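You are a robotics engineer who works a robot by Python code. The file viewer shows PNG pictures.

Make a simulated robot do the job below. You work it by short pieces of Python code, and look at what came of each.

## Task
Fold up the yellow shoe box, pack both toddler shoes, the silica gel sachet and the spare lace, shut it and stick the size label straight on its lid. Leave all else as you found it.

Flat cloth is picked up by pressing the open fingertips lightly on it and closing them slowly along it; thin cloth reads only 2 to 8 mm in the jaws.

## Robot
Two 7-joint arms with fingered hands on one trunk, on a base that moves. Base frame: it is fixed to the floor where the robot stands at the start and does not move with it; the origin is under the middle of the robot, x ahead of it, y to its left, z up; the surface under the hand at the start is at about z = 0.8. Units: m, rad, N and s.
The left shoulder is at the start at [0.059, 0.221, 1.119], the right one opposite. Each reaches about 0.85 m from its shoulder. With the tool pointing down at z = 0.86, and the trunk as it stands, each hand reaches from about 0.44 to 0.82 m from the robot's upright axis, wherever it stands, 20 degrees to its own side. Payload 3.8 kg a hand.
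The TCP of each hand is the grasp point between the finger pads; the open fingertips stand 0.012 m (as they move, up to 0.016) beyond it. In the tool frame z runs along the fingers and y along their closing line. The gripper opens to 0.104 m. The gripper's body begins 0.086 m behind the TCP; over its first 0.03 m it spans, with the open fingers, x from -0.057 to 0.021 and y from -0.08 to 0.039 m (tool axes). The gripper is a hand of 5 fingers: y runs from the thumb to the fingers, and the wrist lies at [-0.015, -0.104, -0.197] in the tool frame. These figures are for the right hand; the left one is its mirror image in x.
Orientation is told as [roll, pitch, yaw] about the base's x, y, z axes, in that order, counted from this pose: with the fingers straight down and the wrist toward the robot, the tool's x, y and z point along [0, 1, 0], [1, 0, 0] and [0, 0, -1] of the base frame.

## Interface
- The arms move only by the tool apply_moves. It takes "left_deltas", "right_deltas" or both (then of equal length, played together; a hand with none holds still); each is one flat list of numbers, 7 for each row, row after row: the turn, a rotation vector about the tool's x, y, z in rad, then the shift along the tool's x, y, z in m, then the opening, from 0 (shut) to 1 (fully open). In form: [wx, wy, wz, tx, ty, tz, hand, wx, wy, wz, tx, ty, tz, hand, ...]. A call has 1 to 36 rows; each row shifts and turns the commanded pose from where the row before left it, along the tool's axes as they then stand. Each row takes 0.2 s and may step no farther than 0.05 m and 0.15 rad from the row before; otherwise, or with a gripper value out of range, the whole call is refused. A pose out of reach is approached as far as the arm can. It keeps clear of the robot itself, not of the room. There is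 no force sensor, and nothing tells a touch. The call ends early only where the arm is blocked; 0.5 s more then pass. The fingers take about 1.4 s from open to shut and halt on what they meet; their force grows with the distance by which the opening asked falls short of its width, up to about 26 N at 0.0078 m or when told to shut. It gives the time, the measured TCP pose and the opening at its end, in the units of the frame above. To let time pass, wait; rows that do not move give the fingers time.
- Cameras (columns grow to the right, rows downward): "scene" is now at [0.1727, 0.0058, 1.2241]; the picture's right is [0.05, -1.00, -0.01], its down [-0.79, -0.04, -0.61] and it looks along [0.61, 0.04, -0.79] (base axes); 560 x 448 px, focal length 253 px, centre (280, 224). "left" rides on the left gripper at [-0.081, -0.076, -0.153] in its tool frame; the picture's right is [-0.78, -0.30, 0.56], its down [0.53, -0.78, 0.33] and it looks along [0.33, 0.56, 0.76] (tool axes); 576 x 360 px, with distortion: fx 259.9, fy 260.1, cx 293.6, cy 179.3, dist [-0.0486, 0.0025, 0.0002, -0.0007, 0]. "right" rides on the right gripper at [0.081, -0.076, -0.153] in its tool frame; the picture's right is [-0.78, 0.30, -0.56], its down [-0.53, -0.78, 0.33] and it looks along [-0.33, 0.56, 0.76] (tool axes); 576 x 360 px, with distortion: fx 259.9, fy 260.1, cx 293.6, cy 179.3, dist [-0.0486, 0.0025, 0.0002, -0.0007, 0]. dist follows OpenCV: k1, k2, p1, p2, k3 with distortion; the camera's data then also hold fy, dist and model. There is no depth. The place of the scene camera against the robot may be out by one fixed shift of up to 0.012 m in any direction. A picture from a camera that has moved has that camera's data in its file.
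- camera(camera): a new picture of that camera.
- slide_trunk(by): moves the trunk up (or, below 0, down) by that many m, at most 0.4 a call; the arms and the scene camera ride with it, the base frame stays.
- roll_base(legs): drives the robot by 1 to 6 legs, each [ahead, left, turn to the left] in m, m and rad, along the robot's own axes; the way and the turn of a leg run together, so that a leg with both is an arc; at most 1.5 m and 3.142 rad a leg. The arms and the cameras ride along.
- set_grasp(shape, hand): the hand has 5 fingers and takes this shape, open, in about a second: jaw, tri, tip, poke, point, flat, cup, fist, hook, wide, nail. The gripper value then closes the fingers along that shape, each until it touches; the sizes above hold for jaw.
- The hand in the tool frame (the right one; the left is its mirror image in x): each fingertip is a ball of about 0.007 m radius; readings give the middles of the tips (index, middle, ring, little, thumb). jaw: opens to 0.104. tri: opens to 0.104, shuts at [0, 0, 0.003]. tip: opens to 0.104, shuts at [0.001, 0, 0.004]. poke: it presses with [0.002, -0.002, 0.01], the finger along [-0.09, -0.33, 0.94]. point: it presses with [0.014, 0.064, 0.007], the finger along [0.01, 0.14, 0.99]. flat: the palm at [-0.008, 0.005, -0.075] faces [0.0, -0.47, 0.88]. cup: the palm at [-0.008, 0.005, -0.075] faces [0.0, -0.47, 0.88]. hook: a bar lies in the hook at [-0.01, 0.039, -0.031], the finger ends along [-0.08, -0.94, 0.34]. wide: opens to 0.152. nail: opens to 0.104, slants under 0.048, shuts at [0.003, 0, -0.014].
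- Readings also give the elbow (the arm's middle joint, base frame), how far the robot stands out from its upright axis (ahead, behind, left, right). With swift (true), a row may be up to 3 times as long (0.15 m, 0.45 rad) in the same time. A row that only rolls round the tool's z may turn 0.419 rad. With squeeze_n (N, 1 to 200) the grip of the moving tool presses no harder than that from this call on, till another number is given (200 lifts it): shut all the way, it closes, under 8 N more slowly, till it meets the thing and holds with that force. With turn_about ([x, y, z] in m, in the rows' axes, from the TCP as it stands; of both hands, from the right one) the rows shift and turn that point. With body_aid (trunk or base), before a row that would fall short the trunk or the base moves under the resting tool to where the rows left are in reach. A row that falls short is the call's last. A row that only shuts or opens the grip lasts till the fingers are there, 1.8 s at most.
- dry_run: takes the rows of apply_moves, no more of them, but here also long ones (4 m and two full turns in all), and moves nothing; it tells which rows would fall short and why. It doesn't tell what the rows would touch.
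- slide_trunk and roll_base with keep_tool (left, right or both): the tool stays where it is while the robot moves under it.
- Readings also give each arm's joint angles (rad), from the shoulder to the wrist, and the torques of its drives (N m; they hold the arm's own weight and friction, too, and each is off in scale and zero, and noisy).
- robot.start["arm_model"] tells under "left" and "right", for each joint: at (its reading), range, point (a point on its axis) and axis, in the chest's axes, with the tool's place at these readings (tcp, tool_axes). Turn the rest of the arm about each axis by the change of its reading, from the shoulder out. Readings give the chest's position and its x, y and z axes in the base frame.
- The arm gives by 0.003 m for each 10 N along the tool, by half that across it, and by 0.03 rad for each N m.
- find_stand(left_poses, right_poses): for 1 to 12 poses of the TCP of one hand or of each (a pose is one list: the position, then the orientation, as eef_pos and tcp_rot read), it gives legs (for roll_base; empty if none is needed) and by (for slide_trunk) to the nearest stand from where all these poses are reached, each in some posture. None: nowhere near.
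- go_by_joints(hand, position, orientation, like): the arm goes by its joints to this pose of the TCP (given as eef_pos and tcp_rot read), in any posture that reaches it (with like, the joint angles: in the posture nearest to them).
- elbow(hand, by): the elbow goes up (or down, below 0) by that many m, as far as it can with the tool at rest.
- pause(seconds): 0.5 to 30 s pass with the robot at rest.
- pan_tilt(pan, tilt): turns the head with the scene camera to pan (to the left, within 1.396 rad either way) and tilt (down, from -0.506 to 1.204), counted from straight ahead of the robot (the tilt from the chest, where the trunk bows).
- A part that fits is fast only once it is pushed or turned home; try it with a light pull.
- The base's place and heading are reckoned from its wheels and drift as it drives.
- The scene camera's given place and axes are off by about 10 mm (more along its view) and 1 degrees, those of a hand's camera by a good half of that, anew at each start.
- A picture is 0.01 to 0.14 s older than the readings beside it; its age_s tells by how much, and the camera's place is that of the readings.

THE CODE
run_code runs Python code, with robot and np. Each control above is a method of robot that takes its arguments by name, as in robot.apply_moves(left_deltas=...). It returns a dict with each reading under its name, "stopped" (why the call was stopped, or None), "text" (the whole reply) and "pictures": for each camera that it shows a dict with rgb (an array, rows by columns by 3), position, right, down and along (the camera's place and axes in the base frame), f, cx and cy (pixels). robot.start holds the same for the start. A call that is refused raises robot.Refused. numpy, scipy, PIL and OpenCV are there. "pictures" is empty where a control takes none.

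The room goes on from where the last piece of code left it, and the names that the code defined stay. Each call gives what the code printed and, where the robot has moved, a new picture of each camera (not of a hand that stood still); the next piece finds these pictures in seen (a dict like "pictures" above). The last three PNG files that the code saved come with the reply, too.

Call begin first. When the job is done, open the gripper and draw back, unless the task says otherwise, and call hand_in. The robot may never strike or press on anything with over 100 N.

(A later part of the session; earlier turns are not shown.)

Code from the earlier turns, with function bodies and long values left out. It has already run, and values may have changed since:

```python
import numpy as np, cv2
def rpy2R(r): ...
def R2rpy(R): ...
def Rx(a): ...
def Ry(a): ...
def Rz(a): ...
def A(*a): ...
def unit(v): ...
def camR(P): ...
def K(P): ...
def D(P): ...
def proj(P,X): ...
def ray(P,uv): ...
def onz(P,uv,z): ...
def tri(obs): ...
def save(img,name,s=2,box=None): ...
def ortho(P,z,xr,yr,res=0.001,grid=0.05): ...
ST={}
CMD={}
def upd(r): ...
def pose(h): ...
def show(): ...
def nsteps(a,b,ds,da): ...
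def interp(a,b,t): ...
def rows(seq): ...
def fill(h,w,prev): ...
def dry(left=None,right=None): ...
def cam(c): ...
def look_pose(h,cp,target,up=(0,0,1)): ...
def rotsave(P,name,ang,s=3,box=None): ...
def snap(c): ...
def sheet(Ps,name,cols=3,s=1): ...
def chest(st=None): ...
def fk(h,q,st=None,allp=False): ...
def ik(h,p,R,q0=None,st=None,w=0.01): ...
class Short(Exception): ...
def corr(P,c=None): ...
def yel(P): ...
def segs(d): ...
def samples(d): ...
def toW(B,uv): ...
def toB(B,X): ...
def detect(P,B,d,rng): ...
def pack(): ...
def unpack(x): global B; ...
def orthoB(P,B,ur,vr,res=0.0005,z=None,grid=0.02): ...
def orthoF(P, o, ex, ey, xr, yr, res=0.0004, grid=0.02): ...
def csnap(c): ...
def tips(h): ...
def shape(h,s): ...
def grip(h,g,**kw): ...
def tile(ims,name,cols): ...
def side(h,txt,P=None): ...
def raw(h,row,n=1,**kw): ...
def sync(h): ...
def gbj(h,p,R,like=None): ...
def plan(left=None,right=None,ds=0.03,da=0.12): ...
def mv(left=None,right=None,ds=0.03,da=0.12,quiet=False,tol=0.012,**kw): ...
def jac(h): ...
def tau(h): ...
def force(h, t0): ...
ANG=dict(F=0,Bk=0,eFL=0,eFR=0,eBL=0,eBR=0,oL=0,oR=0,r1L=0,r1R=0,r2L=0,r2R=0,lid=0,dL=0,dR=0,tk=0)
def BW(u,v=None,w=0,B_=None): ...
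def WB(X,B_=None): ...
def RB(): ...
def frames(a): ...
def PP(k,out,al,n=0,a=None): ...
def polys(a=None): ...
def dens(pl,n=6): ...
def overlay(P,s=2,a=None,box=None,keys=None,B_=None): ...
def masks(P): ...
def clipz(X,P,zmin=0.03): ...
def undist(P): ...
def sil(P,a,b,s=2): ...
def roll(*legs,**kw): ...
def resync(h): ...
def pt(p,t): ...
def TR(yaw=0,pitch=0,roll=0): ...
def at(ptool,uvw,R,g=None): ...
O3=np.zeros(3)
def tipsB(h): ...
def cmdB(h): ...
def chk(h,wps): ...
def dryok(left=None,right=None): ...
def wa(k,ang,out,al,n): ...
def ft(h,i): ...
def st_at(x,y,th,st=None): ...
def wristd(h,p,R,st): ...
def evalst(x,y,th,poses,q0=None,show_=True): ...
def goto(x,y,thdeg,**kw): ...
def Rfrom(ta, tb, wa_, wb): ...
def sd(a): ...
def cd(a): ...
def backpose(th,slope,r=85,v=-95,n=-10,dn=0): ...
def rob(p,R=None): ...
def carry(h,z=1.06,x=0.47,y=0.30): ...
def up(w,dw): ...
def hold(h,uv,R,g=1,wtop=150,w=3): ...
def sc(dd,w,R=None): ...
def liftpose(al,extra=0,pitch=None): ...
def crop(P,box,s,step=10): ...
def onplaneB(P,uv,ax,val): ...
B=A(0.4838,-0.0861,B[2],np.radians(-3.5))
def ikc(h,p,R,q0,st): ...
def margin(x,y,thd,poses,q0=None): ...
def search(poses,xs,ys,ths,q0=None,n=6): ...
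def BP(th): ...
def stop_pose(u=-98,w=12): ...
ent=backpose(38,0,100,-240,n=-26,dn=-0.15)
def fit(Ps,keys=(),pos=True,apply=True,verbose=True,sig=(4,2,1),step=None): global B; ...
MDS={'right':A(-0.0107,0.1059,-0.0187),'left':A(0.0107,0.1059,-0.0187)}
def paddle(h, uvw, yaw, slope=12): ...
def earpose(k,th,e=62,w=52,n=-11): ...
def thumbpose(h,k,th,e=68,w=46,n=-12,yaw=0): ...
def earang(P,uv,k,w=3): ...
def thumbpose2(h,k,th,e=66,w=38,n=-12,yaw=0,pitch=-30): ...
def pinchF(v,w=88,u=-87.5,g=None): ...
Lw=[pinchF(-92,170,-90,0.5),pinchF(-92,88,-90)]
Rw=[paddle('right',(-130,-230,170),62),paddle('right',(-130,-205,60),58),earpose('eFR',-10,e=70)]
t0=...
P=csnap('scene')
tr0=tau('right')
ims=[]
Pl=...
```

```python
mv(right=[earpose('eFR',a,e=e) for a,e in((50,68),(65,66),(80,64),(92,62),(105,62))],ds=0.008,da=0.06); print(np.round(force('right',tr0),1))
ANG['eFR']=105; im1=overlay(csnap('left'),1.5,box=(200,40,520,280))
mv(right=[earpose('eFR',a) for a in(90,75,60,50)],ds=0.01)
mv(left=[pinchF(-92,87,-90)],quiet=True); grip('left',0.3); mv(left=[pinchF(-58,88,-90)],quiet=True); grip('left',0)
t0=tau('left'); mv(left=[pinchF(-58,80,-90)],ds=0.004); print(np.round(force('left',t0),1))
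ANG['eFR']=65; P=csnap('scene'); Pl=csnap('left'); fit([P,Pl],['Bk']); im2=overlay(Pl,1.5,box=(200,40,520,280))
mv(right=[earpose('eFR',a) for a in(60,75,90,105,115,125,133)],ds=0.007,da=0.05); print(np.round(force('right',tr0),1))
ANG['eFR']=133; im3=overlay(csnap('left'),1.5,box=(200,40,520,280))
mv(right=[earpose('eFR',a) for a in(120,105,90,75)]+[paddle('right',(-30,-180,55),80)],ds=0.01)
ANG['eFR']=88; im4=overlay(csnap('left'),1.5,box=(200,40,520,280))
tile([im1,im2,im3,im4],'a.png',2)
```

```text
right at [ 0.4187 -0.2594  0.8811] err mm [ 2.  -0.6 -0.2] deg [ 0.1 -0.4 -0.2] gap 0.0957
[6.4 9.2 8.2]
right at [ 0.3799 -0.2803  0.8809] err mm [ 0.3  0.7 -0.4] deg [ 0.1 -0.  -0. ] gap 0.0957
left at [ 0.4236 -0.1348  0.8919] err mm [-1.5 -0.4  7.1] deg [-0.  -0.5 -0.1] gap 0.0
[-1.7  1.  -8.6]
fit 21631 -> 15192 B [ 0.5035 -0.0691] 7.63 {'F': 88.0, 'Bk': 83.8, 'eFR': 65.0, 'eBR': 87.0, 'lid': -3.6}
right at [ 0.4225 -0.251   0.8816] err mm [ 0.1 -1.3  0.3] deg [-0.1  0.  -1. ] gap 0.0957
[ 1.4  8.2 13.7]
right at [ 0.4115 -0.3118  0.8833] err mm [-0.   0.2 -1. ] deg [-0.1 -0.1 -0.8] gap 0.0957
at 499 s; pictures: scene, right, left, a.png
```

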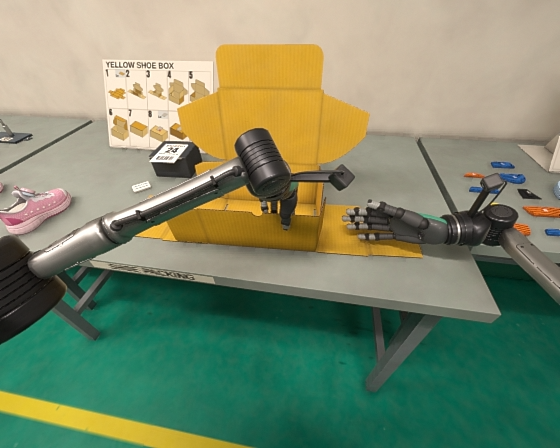

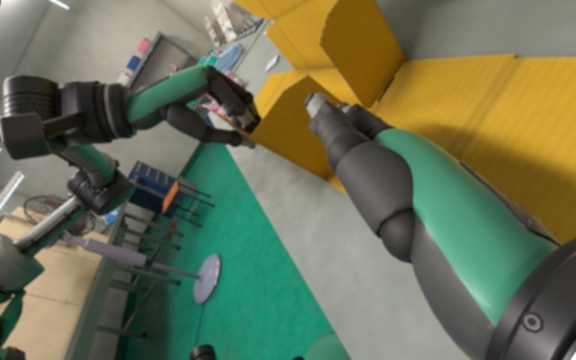

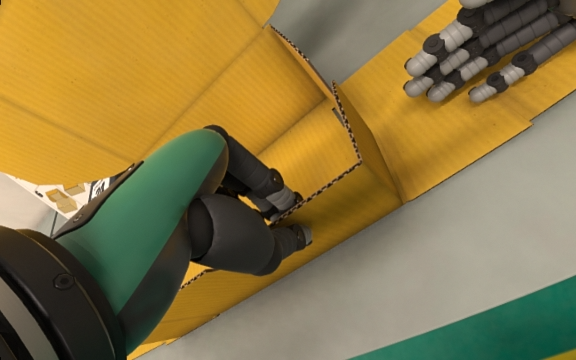

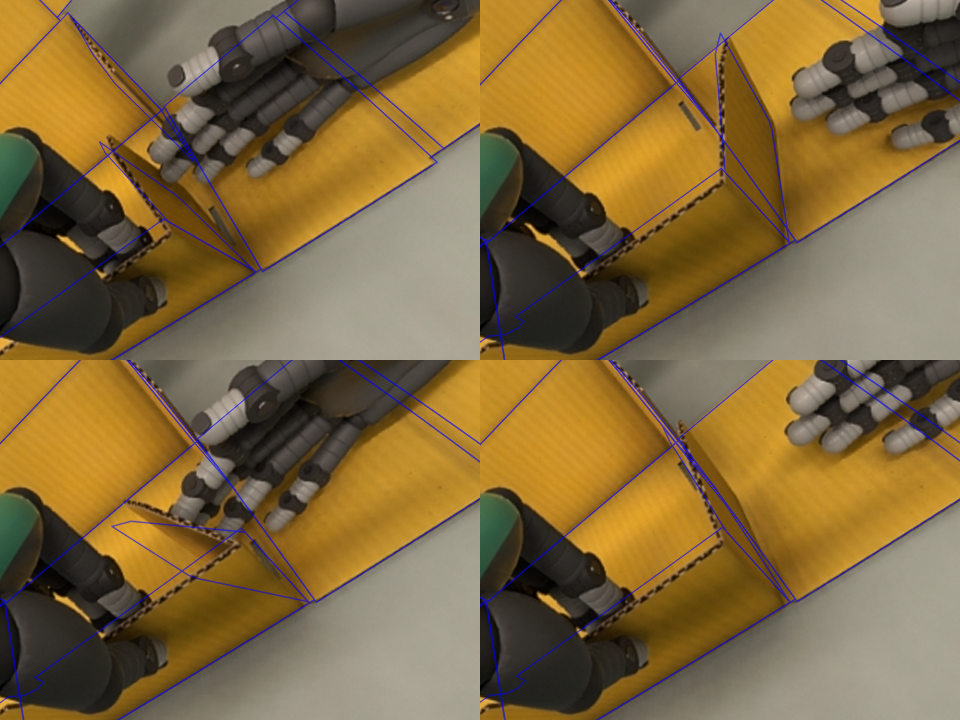

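```python
def earpose(k,th,e=62,w=52,n=-11):
    h='right' if k[-1]=='R' else 'left'
    a=dict(ANG); a[k]=th
    yaw=np.interp(th,[0,60,133],[55,70,100]) if k[1]=='F' else np.interp(th,[0,60,133],[102,95,80])
    return paddle(h,PP(k,e,w,n,a),yaw)
ANG['F']=84
mv(right=[earpose('eFR',a,e=60) for a in(70,90,105,120,130,138)],ds=0.008,da=0.06)
ANG['eFR']=133; im3=overlay(csnap('left'),2,box=(200,20,480,240))
mv(right=[earpose('eFR',a) for a in(125,105,90,75)]+[paddle('right',(-30,-180,55),80)],ds=0.01)
ANG['eFR']=88; im4=overlay(csnap('left'),2,box=(200,20,480,240))
tile([im3,im4],'a.png',2)
```

```text
right at [ 0.4144 -0.2503  0.8853] err mm [ 2.5 -2.2 -0.8] deg [ 0.1 -0.1 -1.3] gap 0.0957
right at [ 0.41   -0.3133  0.8853] err mm [-1.5 -1.3  1. ] deg [ 0.1 -0.2 -1. ] gap 0.0957
at 505 s; pictures: scene, a.png
```

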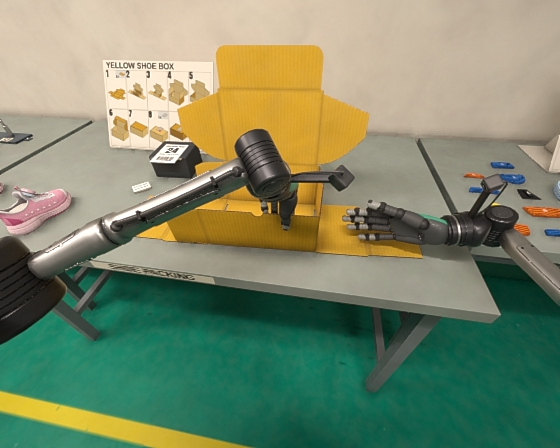

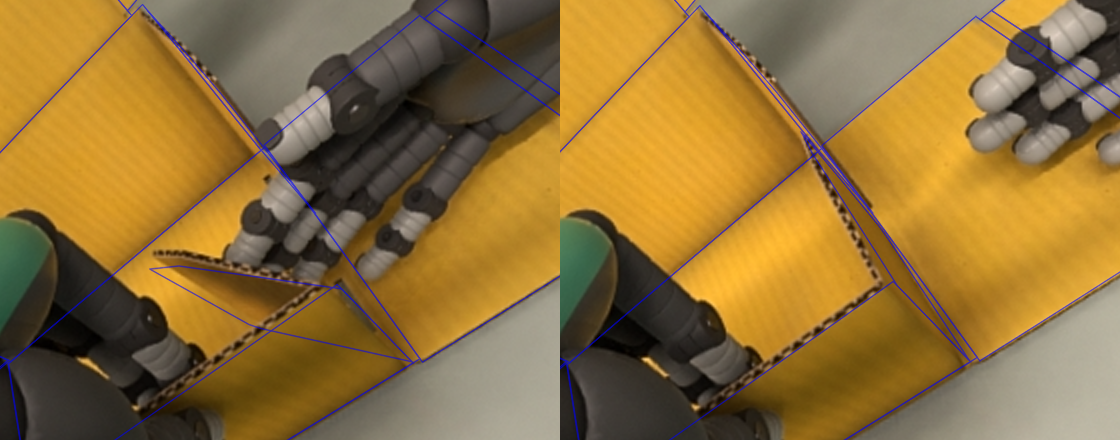

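```python
ANG['eFR']=87
mv(right=[paddle('right',(-40,-260,80),80),paddle('right',(-60,-300,200),70),at(MDS['right'],(-40,-300,220),TR(50,-5))])
mv(left=[pinchF(-58,87,-90)],quiet=True)
p,R=CMD['left']; mv(left=[(p+A(-0.035,-0.045,0),Rz(1)@R)],ds=0.008)
grip('left',0.45); p,R=CMD['left']; mv(left=[(p+A(0,0,0.11),R)])
B[0]-=0.035;B[1]-=0.045
P=csnap('scene'); Pl=csnap('left'); Pr=csnap('right'); fit([P,Pl,Pr],['Bk'])
def standB(u,v,dth):
    X=BW(u,v,0); return X[0],X[1],np.degrees(B[3])+dth
print(standB(-643,140,-5),standB(-477,287,-24))
save(overlay(P,2,box=(100,30,500,380)),'a.png',1)
```

```text
right at [ 0.4366 -0.4538  0.998 ] err mm [-2.4 -0.   1.1] deg [ 0.  -0.3 -0.8] gap 0.0957
left at [ 0.3881 -0.1824  0.8919] err mm [1.1 1.1 0.1] deg [ 0.1 -0.4 -0. ] gap 0.0
left at [ 0.387  -0.1814  1.0019] err mm [0.  2.1 0.1] deg [ 0.  -0.3 -0.1] gap 0.0467
fit 52701 -> 19464 B [ 0.4547 -0.1033] 16.21 {'F': 84.0, 'Bk': 84.7, 'eFR': 87.0, 'eBR': 87.0, 'lid': -3.6}
(np.float64(-0.2018059625953323), np.float64(-0.1484002947325856), np.float64(11.214841304957108)) (np.float64(-0.08345746909347512), np.float64(0.03910606272187747), np.float64(-7.785158695042892))
at 515 s; pictures: scene, right, left, a.png
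```

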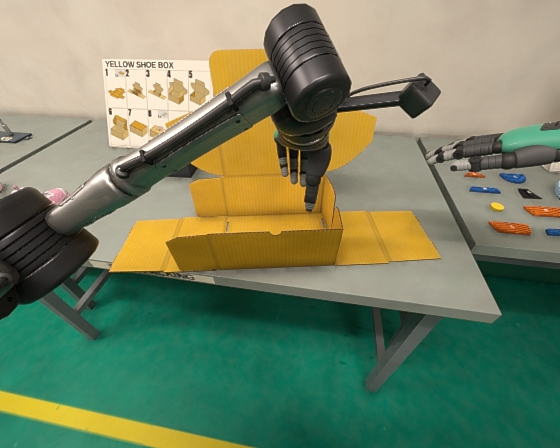

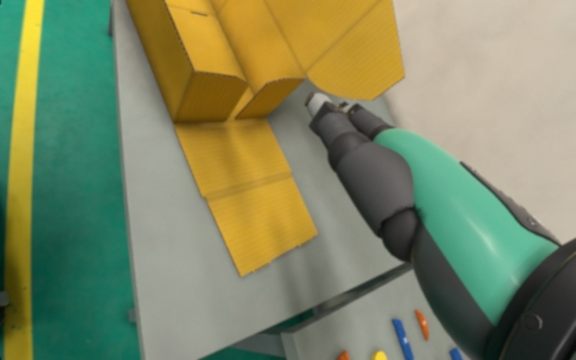

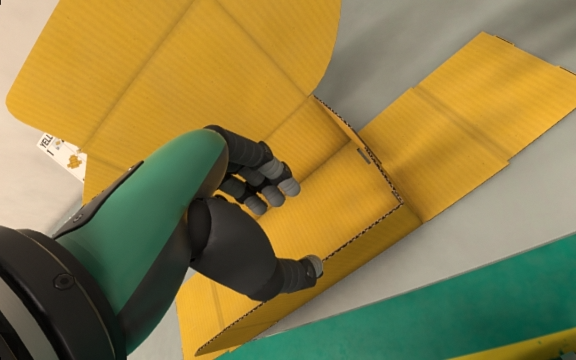

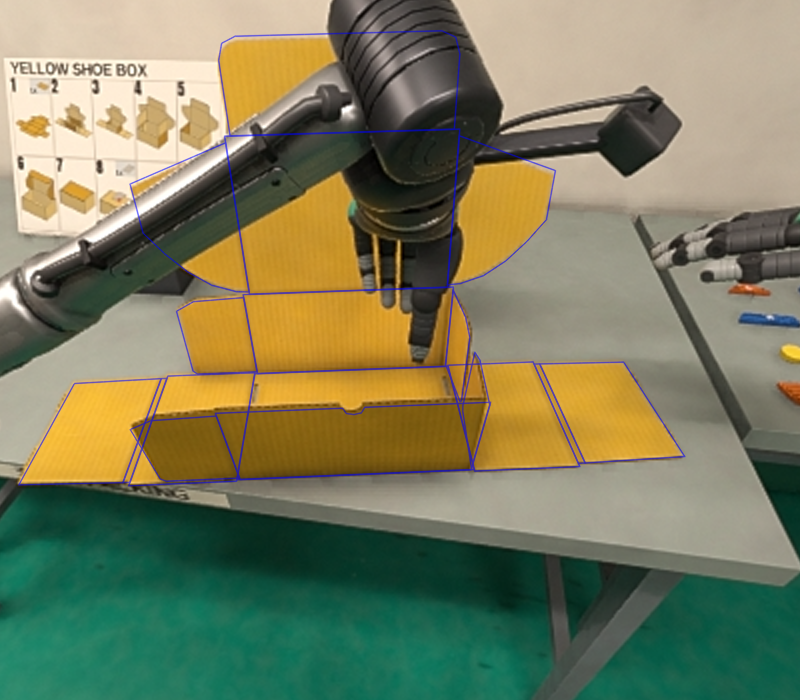

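```python
ANG['F']=87
mv(left=[at(O3,(-120,100,230),TR(-10))])
shape('left','flat'); shape('right','tri')
goto(-0.20,-0.148,11); resync('left'); resync('right'); pt(0.05,0.55)
P=csnap('scene'); Pr=csnap('right'); fit([P,Pr],['Bk'])
print(ST['right_fingertips'])
Rw=[at(O3,(-100,-60,200),TR(5),0.5),pinchF(58,170,-90,0.5),pinchF(58,88,-90)]
Lw=[paddle('left',(-130,240,170),62),paddle('left',(-130,205,60),58),earpose('eFL',-10,e=70)]
if dryok(right=Rw) and dryok(left=Lw+[earpose('eFL',a,e=64) for a in range(10,140,15)]):
    mv(left=Lw); mv(right=Rw,ds=0.025)
    grip('right',0,squeeze_n=200); t0=tau('right')
    for w in(85,82,80):
        mv(right=[pinchF(58,w,-90)],quiet=True); F=force('right',t0); print(w,np.round(F,1),tipsB('right')[[0,1,4]].tolist())
        if F[2]<-13: break
P=csnap('scene'); Pr=csnap('right'); fit([P,Pr],['Bk']); save(overlay(Pr,1.5),'a.png',1)
```

```text
left at [ 0.3101 -0.041   1.0326] err mm [-1.5 -0.2 -2.2] deg [ 0.1 -0.3  0.1] gap 0.0467
base [-0.2038, -0.1492, 0.194] None
left gbj at [0.2265 0.0785 1.0324] q [ 1.48  0.91 -0.92  2.24  1.1  -1.74  1.05] None
right gbj at [ 0.3628 -0.3334  0.9961] q [ 0.94  1.2  -0.41  1.83  1.66 -1.32 -0.36] None
fit 19873 -> 19554 B [ 0.4561 -0.102 ] 16.02 {'F': 87.0, 'Bk': 84.1, 'eFR': 87.0, 'eBR': 87.0, 'lid': -3.6}
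[[0.0086, 0.0552, 0.004], [-0.0087, 0.0588, 0.0043], [-0.0246, -0.0069, -0.0547], [-0.0364, -0.0079, -0.0605], [0.0001, -0.0588, 0.0022]]
dry: every row is in reach
dry: every row is in reach
left at [0.1957 0.0235 0.8819] err mm [ 2.2 -3.5  1.9] deg [-0.1  0.1 -0.2] gap 0.0
right at [ 0.3529 -0.0719  0.8925] err mm [-0.7 -0.8 -0.3] deg [-0.2  0.2  0.1] gap 0.0521
85 [-0.8  2.5 -2.8] [[-85.8, 68.6, 82.4], [-85.7, 50.2, 84.1], [-98.7, 59.6, 82.6]]
82 [-0.5  1.3 -8.1] [[-85.6, 68.4, 82.1], [-84.9, 51.3, 83.3], [-98.4, 59.4, 82.3]]
80 [  1.    2.4 -13. ] [[-85.8, 68.4, 81.9], [-85.2, 51.3, 83.0], [-98.7, 59.4, 82.1]]
fit 18857 -> 18830 B [ 0.4552 -0.0996] 15.92 {'F': 87.0, 'Bk': 85.0, 'eFR': 87.0, 'eBR': 87.0, 'lid': -3.6}
at 538 s; pictures: scene, right, left, a.png
```

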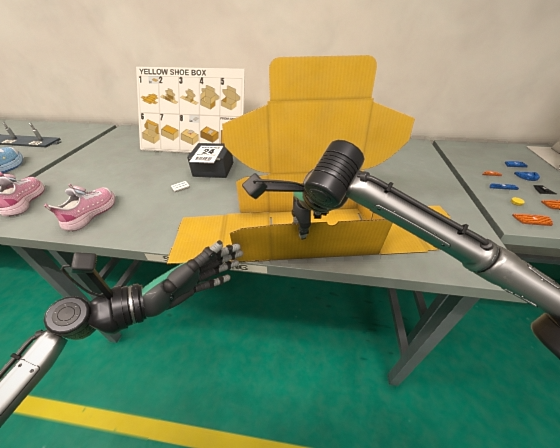

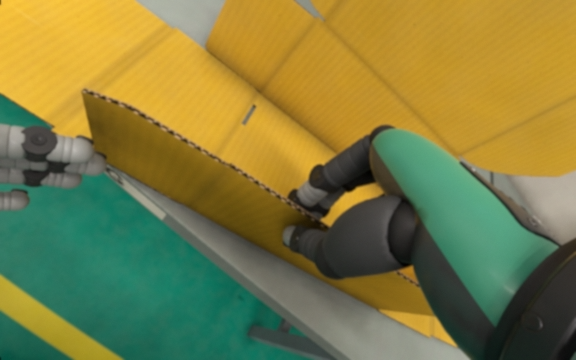

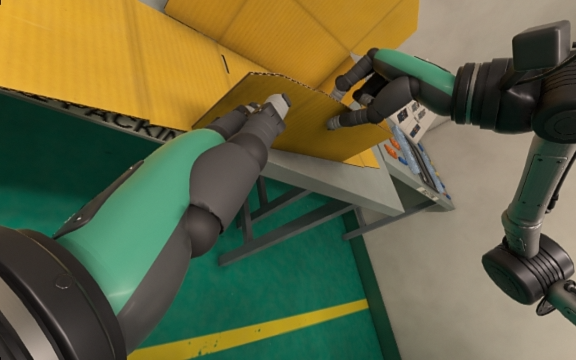

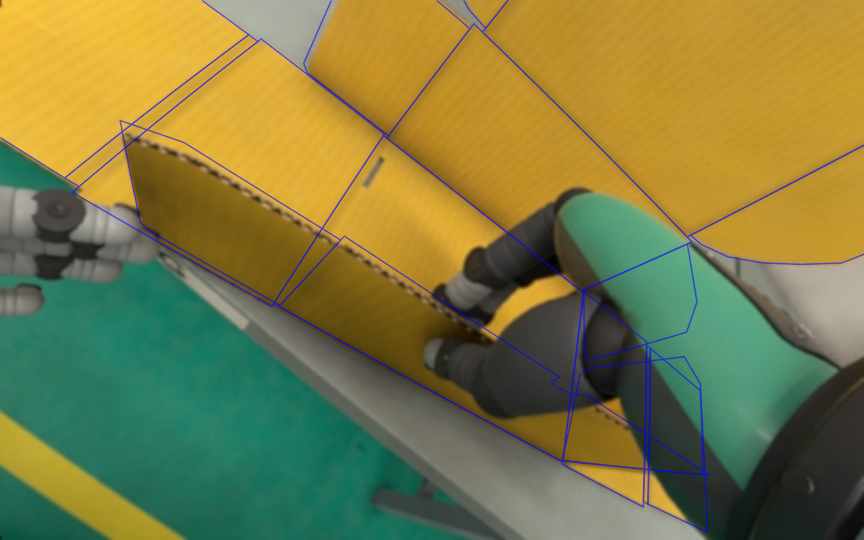

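```python
ANG['F']=85
mv(left=[earpose('eFL',-5,e=68)],quiet=True); tl0=tau('left'); ok=True
for a in(5,15,25,35):
    mv(left=[earpose('eFL',a,e=68)],ds=0.005,quiet=True); F=force('left',tl0); print(a,np.round(F,1),tipsB('left')[1])
    if np.linalg.norm(F)>9: ok=False; break
ANG['eFL']=a; ims=[overlay(csnap('right'),1.5,box=(30,20,360,260))]
if ok:
    mv(left=[earpose('eFL',a,e=e) for a,e in((50,66),(65,64),(80,62),(92,60),(105,60),(118,60),(128,60),(137,60))],ds=0.008,da=0.06)
    ANG['eFL']=133; ims.append(overlay(csnap('right'),1.5,box=(30,20,360,260)))
    mv(left=[earpose('eFL',a) for a in(125,105,90,75)]+[paddle('left',(-30,180,55),80)],ds=0.01)
    ANG['eFL']=88; ims.append(overlay(csnap('right'),1.5,box=(30,20,360,260)))
tile(ims,'a.png',3)
```

```text
5 [ 3.2 -1.6 -0.2] [-95.  194.5  50.3]
15 [0.9 1.  1.4] [-83.6 191.8  51.8]
25 [ 5.  -0.7  2.1] [-74.6 189.   54. ]
35 [ 3.2 -0.6  2.9] [-56.  192.8  54.3]
left at [0.3016 0.0279 0.8864] err mm [ 0.6 -1.3  1. ] deg [-0.1 -0.1  0.1] gap 0.0
left at [0.274  0.0862 0.8842] err mm [ 0.2 -0.1 -0.1] deg [-0.  -0.2  0.2] gap 0.0
at 549 s; pictures: scene, left, a.png
```

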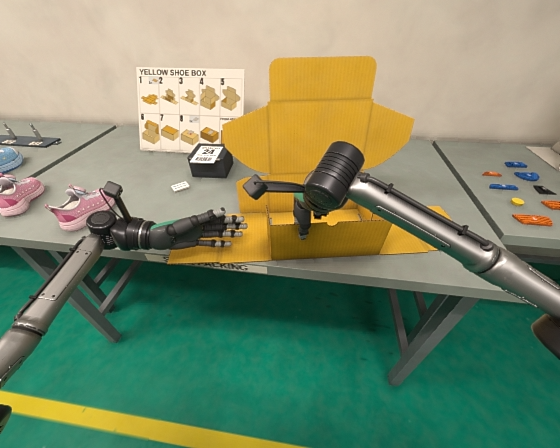

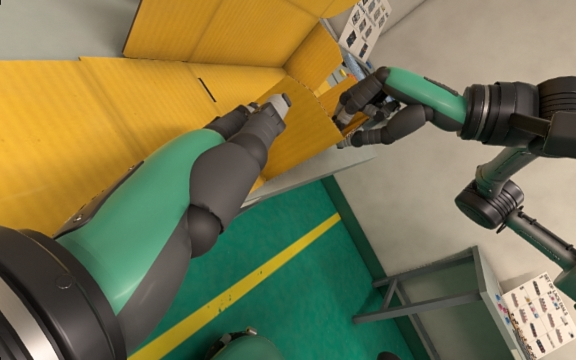

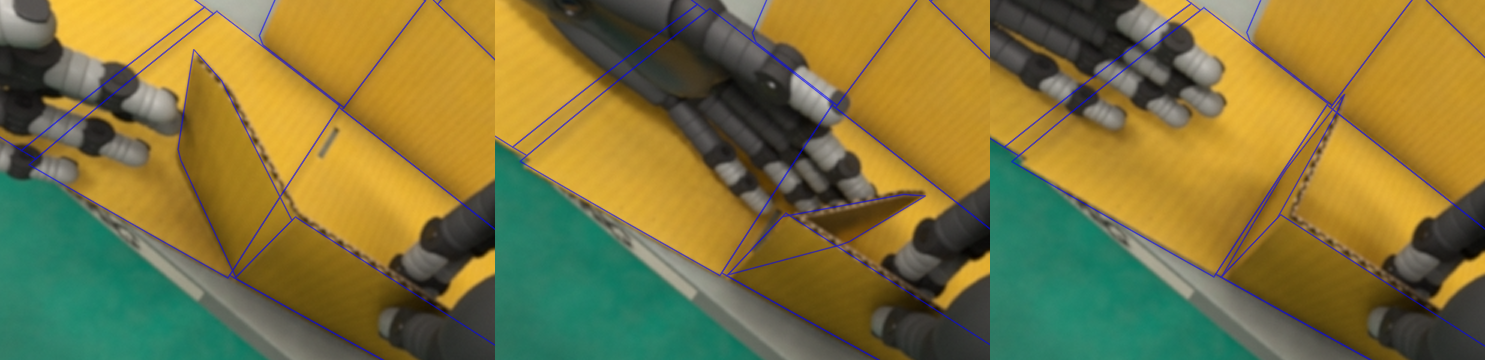

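```python
ANG['eFL']=86
mv(right=[pinchF(58,87,-90)],quiet=True); grip('right',0.45)
mv(right=[pinchF(58,190,-90),at(O3,(-40,-30,200),TR(55))],left=[paddle('left',(-30,250,70),80),paddle('left',(-10,270,150),85)])
shape('right','jaw')
goto(*standB(-477,287,-24),keep_tool='both'); resync('left'); resync('right'); pt(0.0,0.62)
P=csnap('scene'); Pr=csnap('right'); fit([P,Pr],['Bk'])
Rw=[at(O3,(-12,-15,200),TR(65),1),at(O3,(-12,-15,16),TR(65))]
Lw=[paddle('left',(125,265,120),98),paddle('left',(125,250,65),100),earpose('eBL',-10,e=68)]
ok=dryok(right=Rw) and dryok(left=Lw+[earpose('eBL',a) for a in range(10,140,15)])
for w_ in Lw: print('wrist',np.round(w_[0]+w_[1]@A(0.015,-0.104,-0.197),3))
save(overlay(P,2),'a.png',1)
```

```text
left at [0.2705 0.1878 0.9796] err mm [-0.1  0.6  0.3] deg [-0.  -0.2  0.2] gap 0.0
right at [ 0.4238 -0.1388  1.0063] err mm [-1.1  0.6  1.5] deg [ 0.  -0.1  0.1] gap 0.0465
base [-0.0819, 0.039, -0.133] None
left gbj at [0.2661 0.1813 0.9808] q [-0.6   0.98  0.62  2.26  2.38 -1.03  0.27] None
right gbj at [ 0.4231 -0.1444  1.0068] q [ 1.33  0.67 -0.75  1.63  1.6  -1.58 -0.55] None
fit 38456 -> 31448 B [ 0.4508 -0.1096] 14.7 {'F': 85.0, 'Bk': 84.5, 'eFL': 86.0, 'eFR': 87.0, 'eBR': 87.0, 'lid': -3.6}
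dry: every row is in reach
dry: every row is in reach
wrist [0.47  0.446 0.978]
wrist [0.483 0.433 0.923]
wrist [0.497 0.373 0.907]
at 565 s; pictures: scene, right, left, a.png
```

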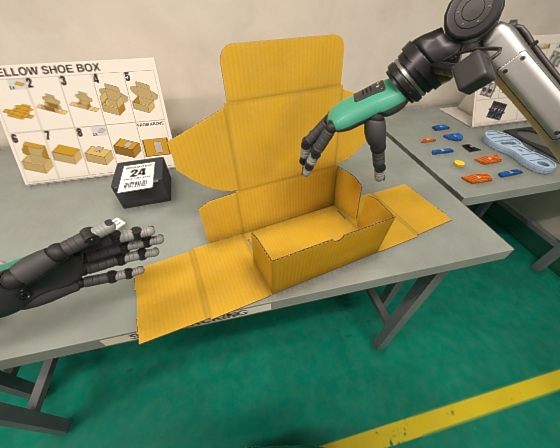

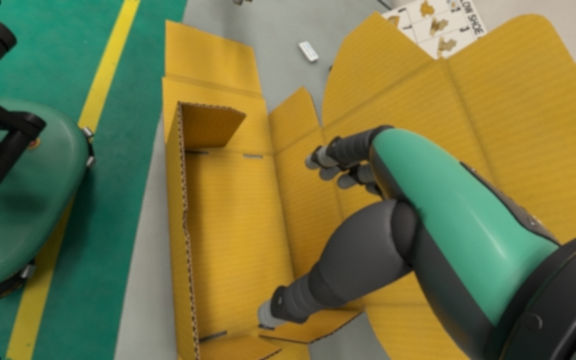

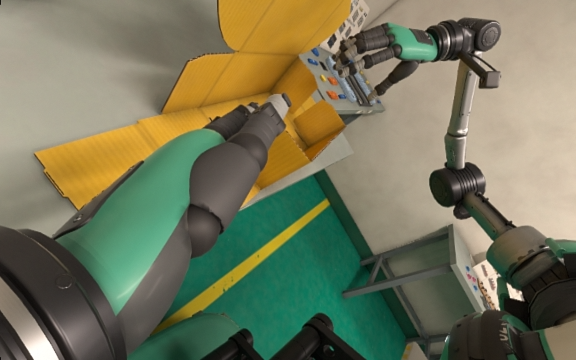

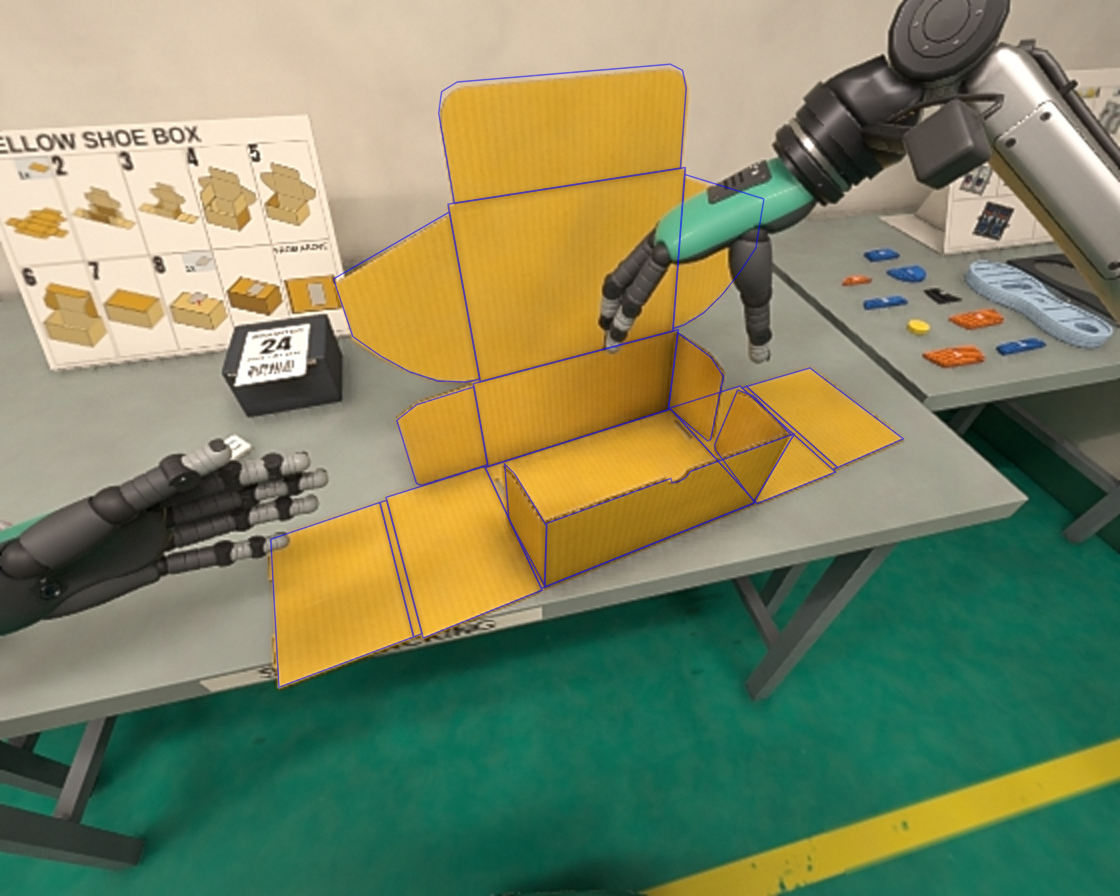

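```python
print(ST['left_elbow'])
t0=hold('right',(-12,-15),TR(65),wtop=200,w=-1)
mv(left=Lw[:1]); print(ST['left_elbow'],ST['left_joint angles'])
upd(robot.elbow(hand='left',by=0.08)); print(ST['left_elbow'],ST['left_joint angles'],pose('left')[0]-CMD['left'][0])
dryok(left=Lw[1:]+[earpose('eBL',a) for a in range(10,140,15)])
```

```text
[-0.0439, 0.5126, 0.995]
hold [[7.5, 43.9, 6.4], [22.6, 38.0, 6.6], [38.6, 29.2, 9.6], [-37.6, -66.5, 6.1]] [  1.6   2.4 -16.2]
left at [0.415  0.2318 0.948 ] err mm [ 1.  -0.4 -1.3] deg [-0.1  0.2  0. ] gap 0.0
[0.1415, 0.463, 0.9695] [0.641, 0.93, -0.316, 1.325, 2.332, -1.56, 0.122]
[0.1544, 0.4935, 1.0435] [1.059, 1.183, -1.07, 1.328, 2.763, -1.396, -0.12] [ 0.000433   -0.00022411 -0.00071885]
dry: every row is in reach
at 575 s; pictures: scene, right, left
```

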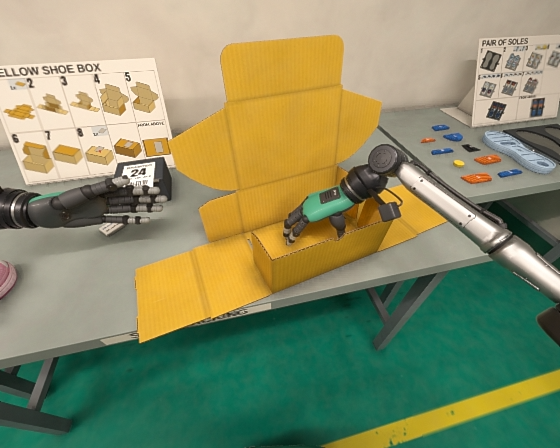

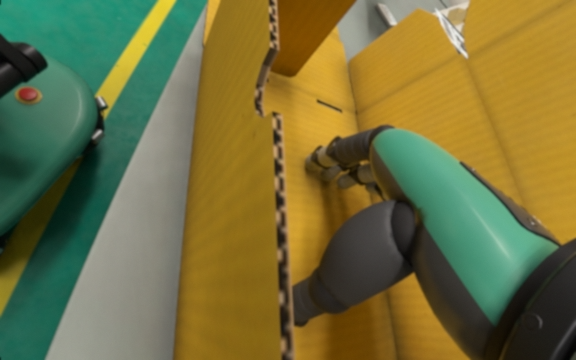

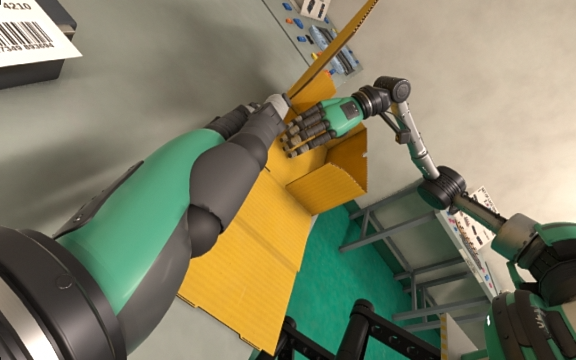

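```python
mv(left=Lw[1:],ds=0.02); tl0=tau('left'); ok=True
ANG['Bk']=90; ims=[]
for a in(-4,4,12,20,28,36):
    mv(left=[earpose('eBL',a,e=68,w=48)],ds=0.005,quiet=True); F=force('left',tl0); print(a,np.round(F,1),tipsB('left')[1],np.round(force('right',t0),1))
    ANG['eBL']=max(a,0); 
    if a in(12,28,36): ims.append(overlay(csnap('scene'),3,box=(150,150,320,300)))
    if np.linalg.norm(F)>9: ok=False; break
tile(ims,'a.png',3)
```

```text
left at [0.4226 0.1604 0.8804] err mm [-3.3 -2.6  1.5] deg [-0.3 -0.2  0.3] gap 0.0
-4 [ 0.6 -1.  -0.3] [101.1 190.1  49.1] [  2.4   0.8 -16.3]
4 [-0.9  0.3 -0.6] [ 91.2 191.   48.8] [  3.2   1.2 -16.7]
12 [-2.4  1.6 -0.8] [ 82.5 192.5  48.9] [  2.5   0.7 -16.6]
20 [-1.9  1.3 -1. ] [ 73.1 190.9  47.3] [  3.8   0.8 -16.8]
28 [-3.1  0.4 -1.2] [ 64.3 189.9  48.7] [  2.9   0.6 -17. ]
36 [-3.2  1.9 -1. ] [ 56.9 186.5  48.6] [  3.4   1.2 -16.7]
at 586 s; pictures: scene, left, a.png
```

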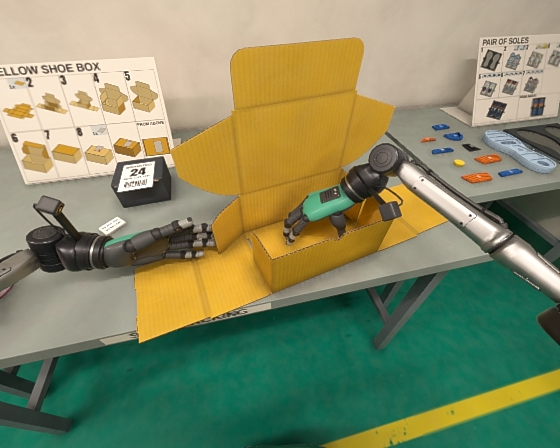

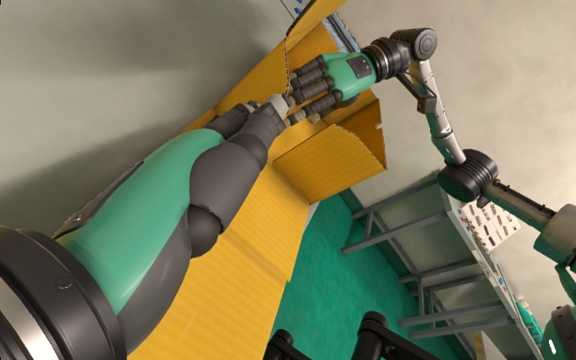

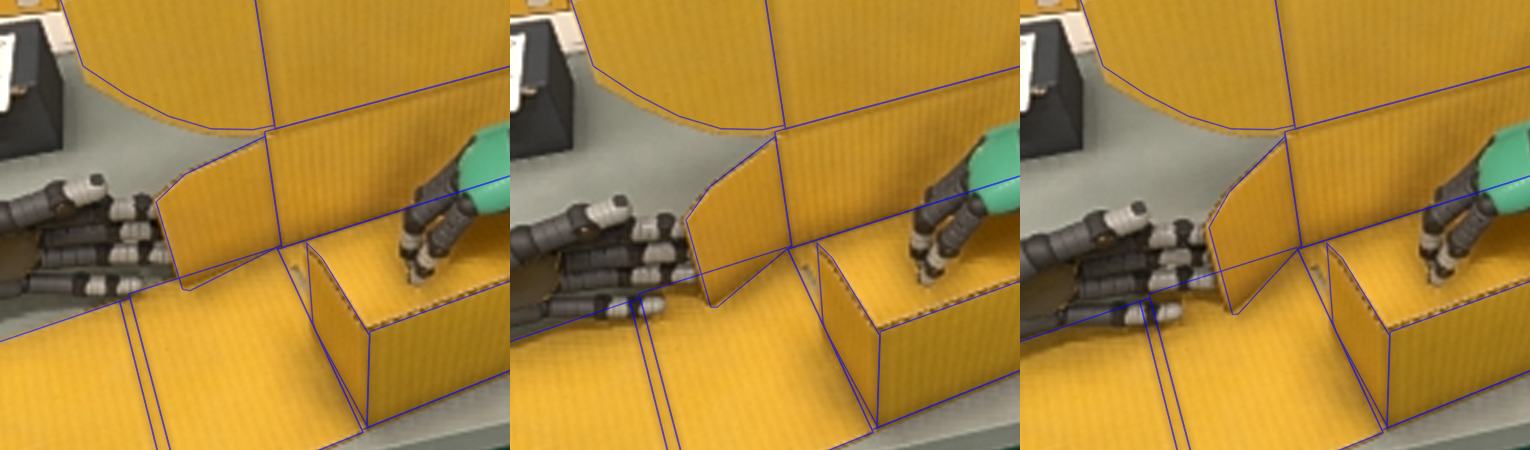

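```python
mv(left=[earpose('eBL',a,e=e,w=50) for a,e in((50,66),(65,64),(80,62),(92,62),(105,62),(116,62),(126,62),(134,62))],ds=0.008,da=0.06)
ANG['eBL']=133; ims=[overlay(csnap('scene'),3,box=(190,150,360,300))]
mv(left=[earpose('eBL',a) for a in(122,105,90,75)]+[paddle('left',(25,180,55),90)],ds=0.01)
ANG['eBL']=88; P=csnap('scene'); fit([P],['Bk']); ims.append(overlay(P,3,box=(190,150,360,300)))
mv(right=[at(O3,(-12,-15,40),TR(65)),at(O3,(-20,-15,200),TR(65))],left=[paddle('left',(10,250,70),90),paddle('left',(-10,280,170),85)])
Pr=csnap('right'); P=csnap('scene'); fit([P,Pr],['Bk'])
tile(ims,'a.png',2); save(overlay(Pr,2),'b.png',1)
```

```text
left at [0.357  0.0073 0.8814] err mm [-1.  -1.8  2.1] deg [ 0.1 -0.1 -0.3] gap 0.0
left at [0.3329 0.1113 0.8843] err mm [ 0.7 -0.2 -0. ] deg [-0.1 -0.2 -0.2] gap 0.0
fit 11617 -> 9911 B [ 0.4485 -0.1077] 14.75 {'F': 85.0, 'Bk': 84.8, 'eFL': 86.0, 'eFR': 87.0, 'eBL': 88.0, 'eBR': 87.0, 'lid': -3.6}
left at [0.267  0.1938 1.0003] err mm [-0.3  1.3  1. ] deg [-0.  -0.1 -0.1] gap 0.0
right at [ 0.4345 -0.1266  1.0054] err mm [1.5 0.7 0.6] deg [-0.1  0.1  0.1] gap 0.1016
fit 32539 -> 31219 B [ 0.45  -0.109] 14.58 {'F': 85.0, 'Bk': 84.2, 'eFL': 86.0, 'eFR': 87.0, 'eBL': 88.0, 'eBR': 87.0, 'lid': -3.6}
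at 601 s; pictures: scene, right, left, a.png, b.png
```

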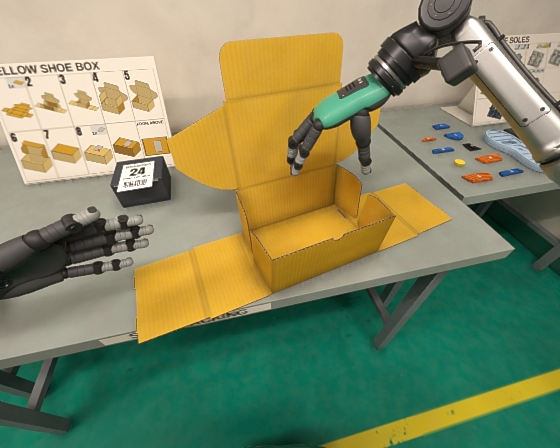

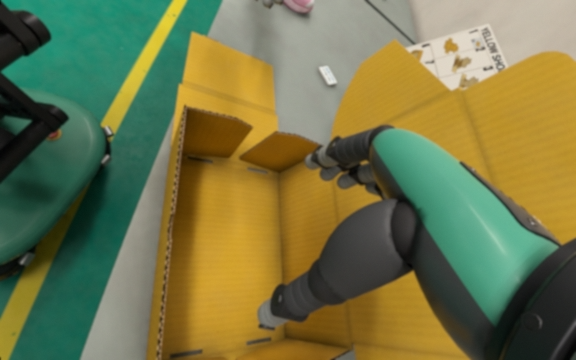

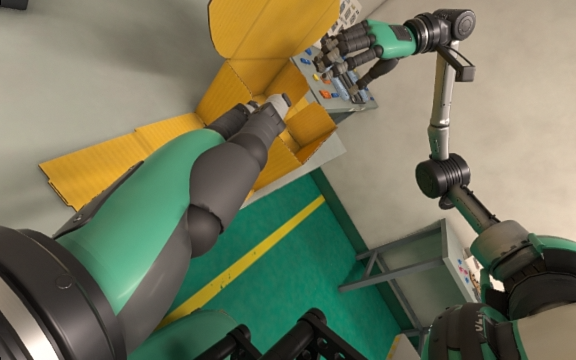

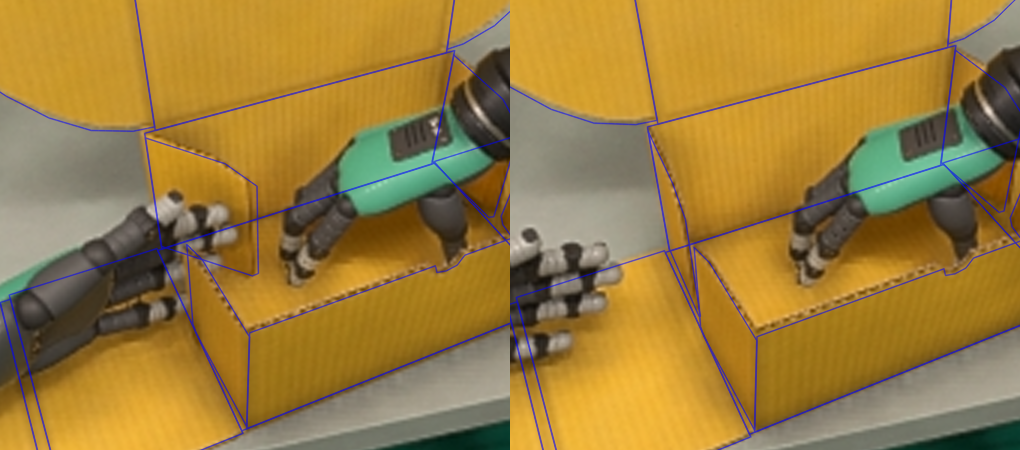

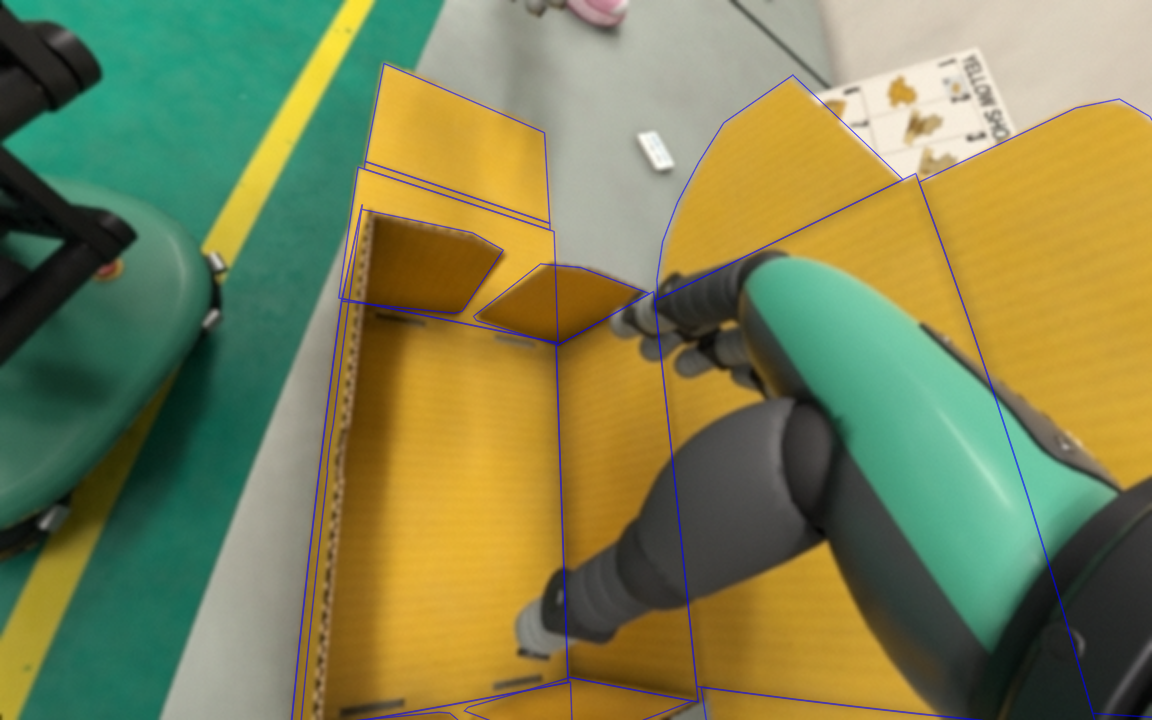

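```python
ANG['F']=87
E1,E2=WB(onz(P,(0,363),0.801)),WB(onz(P,(470,251),0.801)); 
print('table edge',E1,E2)
def sidept(S,th,s,u,n=-11):
    a=dict(ANG); a['o'+S]=th; return PP('o'+S,s,u,n,a)
def rollpt(S,ph,r,u,n=-11,th=90):
    # inner panel at total roll angle ph; the first crease takes the first 90 degrees
    a=dict(ANG); a['o'+S]=th; a['r1'+S]=min(ph,90); a['r2'+S]=max(0,ph-90); return PP('r2'+S,r,u,n,a)
def flatR(h,yaw,slope):
    s=1 if h=='right' else -1
    return TR(s*yaw,slope-41)
def stage1(S,u0=-65):
    h='left' if S=='L' else 'right'; M=MDS[h]; W=[]
    for th,u,yaw,sl in((0,u0,50,20),(10,u0+5,52,20),(20,-40,60,20),(35,-20,70,20),(50,-5,78,20),(65,0,82,20),(78,0,85,22),(90,0,85,25)):
        W.append(at(M,sidept(S,th,205,u),flatR(h,yaw,sl),1))
    V=[at(M,rollpt(S,ph,85,0),flatR(h,85,25+ph*0.18),1) for ph in(12,25,40,55,70,85)]
    return W,V
def holdpose(h,w=3,v=52):
    s=1 if h=='right' else -1
    R=TR(s*75,10); return at(A(-s*0.011,0.033,0.004),(8,-s*(v-30),w),R,0.5)
W,V=stage1('L')
poses={'left':[W[0],W[4],W[-1],V[-1],at(O3,(0,85,110),TR(-88,-20)),at(O3,(0,125,45),TR(-88))],'right':[holdpose('right')]}
res=search(poses,[-0.22,-0.15,-0.08,-0.02],[-0.2,-0.1,0.0,0.1],[-15,0,15,30],None,6)
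```

```text
table edge [-22.46437176 565.55386728  -3.78222424] [-168.77062826 -318.18352032   -3.78222424]
(0.57, -0.15, -0.1, 15, {'left': 0.57, 'right': 0.58})
(0.49, -0.15, -0.2, 15, {'left': 0.49, 'right': 0.62})
(0.46, -0.08, -0.2, 30, {'left': 0.46, 'right': 0.66})
(0.43, -0.08, -0.1, 30, {'left': 0.43, 'right': 0.57})
(0.43, -0.02, -0.2, 30, {'left': 0.52, 'right': 0.43})
(0.4, -0.15, -0.1, 0, {'left': 0.4, 'right': 0.48})
at 601 s; pictures: none, as the robot has not moved
```

```python
mv(left=[at(MDS['left'],(-40,270,190),flatR('left',70,25))])
goto(-0.15,-0.10,15,keep_tool='both'); resync('left'); resync('right'); pt(0.15,0.6)
P=csnap('scene'); Pr=csnap('right'); fit([P,Pr],['Bk'])
W,V=stage1('L')
Re=flatR('left',28,20)
ent=[at(MDS['left'],(-110,340,80),Re),at(MDS['left'],(-110,340,-19),Re),at(MDS['left'],(-73,340,-19),Re)]
W[0]=at(MDS['left'],(-72,340,-6),Re); W[1]=at(MDS['left'],sidept('L',10,208,-62),flatR('left',38,20))
Rw=[up(holdpose('right'),190),holdpose('right',16)]
if dryok(left=ent+W+V) and dryok(right=Rw):
    mv(right=Rw,ds=0.025); t0=tau('right'); mv(right=[holdpose('right',-1)],ds=0.005); print(tipsB('right'),np.round(force('right',t0),1))
    mv(left=ent[:2],ds=0.025); print(tipsB('left'))
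    Pl=csnap('left'); save(overlay(Pl,2),'a.png',1)
```

```text
left at [0.2788 0.2132 0.9557] err mm [-0.9 -2.5  8.1] deg [-7.3 11.2  2.2] gap 0.0
TEXT:  | stopped: None
left [0.2788 0.2132 0.9557] [-13.9 -15.  -49.4] gap 0.0 flat q [-0.65  1.    0.94  2.51  1.83 -1.07 -0.26] elb [-0.05  0.52  1.01]
right [ 0.434  -0.1264  1.0055] [ 0.2  0.1 79.8] gap 0.1016 jaw q [ 1.38  0.58 -0.79  1.5   1.64 -1.62 -0.7 ] elb [ 0.17 -0.36  1.05]
t 603.3 stopped None base [-0.0819, 0.0389, -0.133] trunk [-0.199, 0.257]
Traceback (most recent call last):
  File "code80", line 2, in <module>
    mv(left=[at(MDS['left'],(-40,270,190),flatR('left',70,25))])
    ~~^^^^^^^^^^^^^^^^^^^^^^^^^^^^^^^^^^^^^^^^^^^^^^^^^^^^^^^^^^
Short
at 603 s; pictures: scene, left
```

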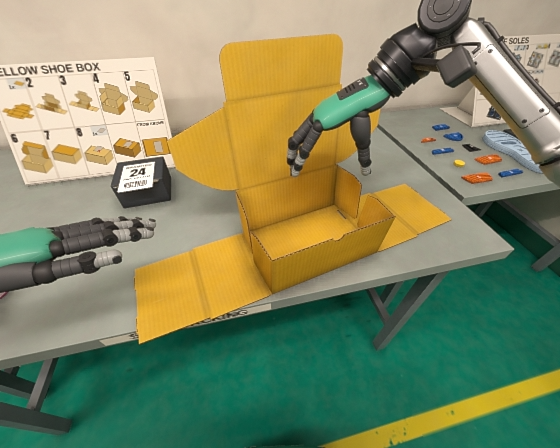

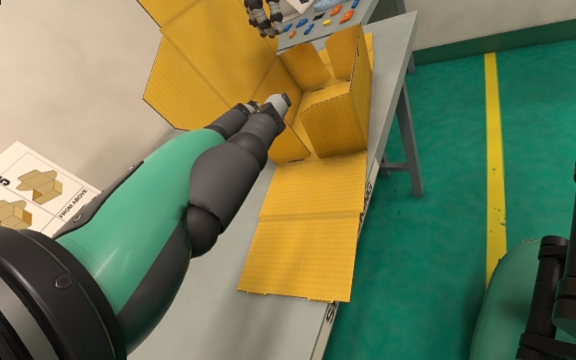

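```python
goto(-0.15,-0.10,15,keep_tool='both'); resync('left'); resync('right'); pt(0.15,0.6)
P=csnap('scene'); Pr=csnap('right'); fit([P,Pr],['Bk'])
W,V=stage1('L')
Re=flatR('left',28,20)
ent=[at(MDS['left'],(-110,340,80),Re),at(MDS['left'],(-110,340,-19),Re),at(MDS['left'],(-73,340,-19),Re)]
W[0]=at(MDS['left'],(-72,340,-6),Re); W[1]=at(MDS['left'],sidept('L',10,208,-62),flatR('left',38,20))
Rw=[up(holdpose('right'),190),holdpose('right',16)]
if dryok(left=ent+W+V) and dryok(right=Rw):
    mv(right=Rw,ds=0.025); t0=tau('right'); mv(right=[holdpose('right',-1)],ds=0.005); print(tipsB('right'),np.round(force('right',t0),1))
    mv(left=ent[:2],ds=0.025); print(tipsB('left'))
    Pl=csnap('left'); save(overlay(Pl,2),'a.png',1)
```

```text
base [-0.1512, -0.0949, 0.262] None
left gbj at [0.2804 0.2177 0.9576] q [-0.78  2.02  0.78  1.73  2.74 -0.87 -1.05] None
right gbj at [ 0.435  -0.1218  1.0031] q [ 1.31  0.76 -0.69  1.57  1.54 -1.54 -0.48] None
fit 34982 -> 33170 B [ 0.4498 -0.1039] 14.82 {'F': 87.0, 'Bk': 84.0, 'eFL': 86.0, 'eFR': 87.0, 'eBL': 88.0, 'eBR': 87.0, 'lid': -3.6}
dry: left hand would fall short: row 1 (row 1: joint 4 at its end (1 is at the shoulder); short by 0.008 m and 0.035 rad; another posture of the arm reaches the last pose; with body_aid the robot looks for a place from which the rows are in reach)
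at 610 s; pictures: scene, right, left
```

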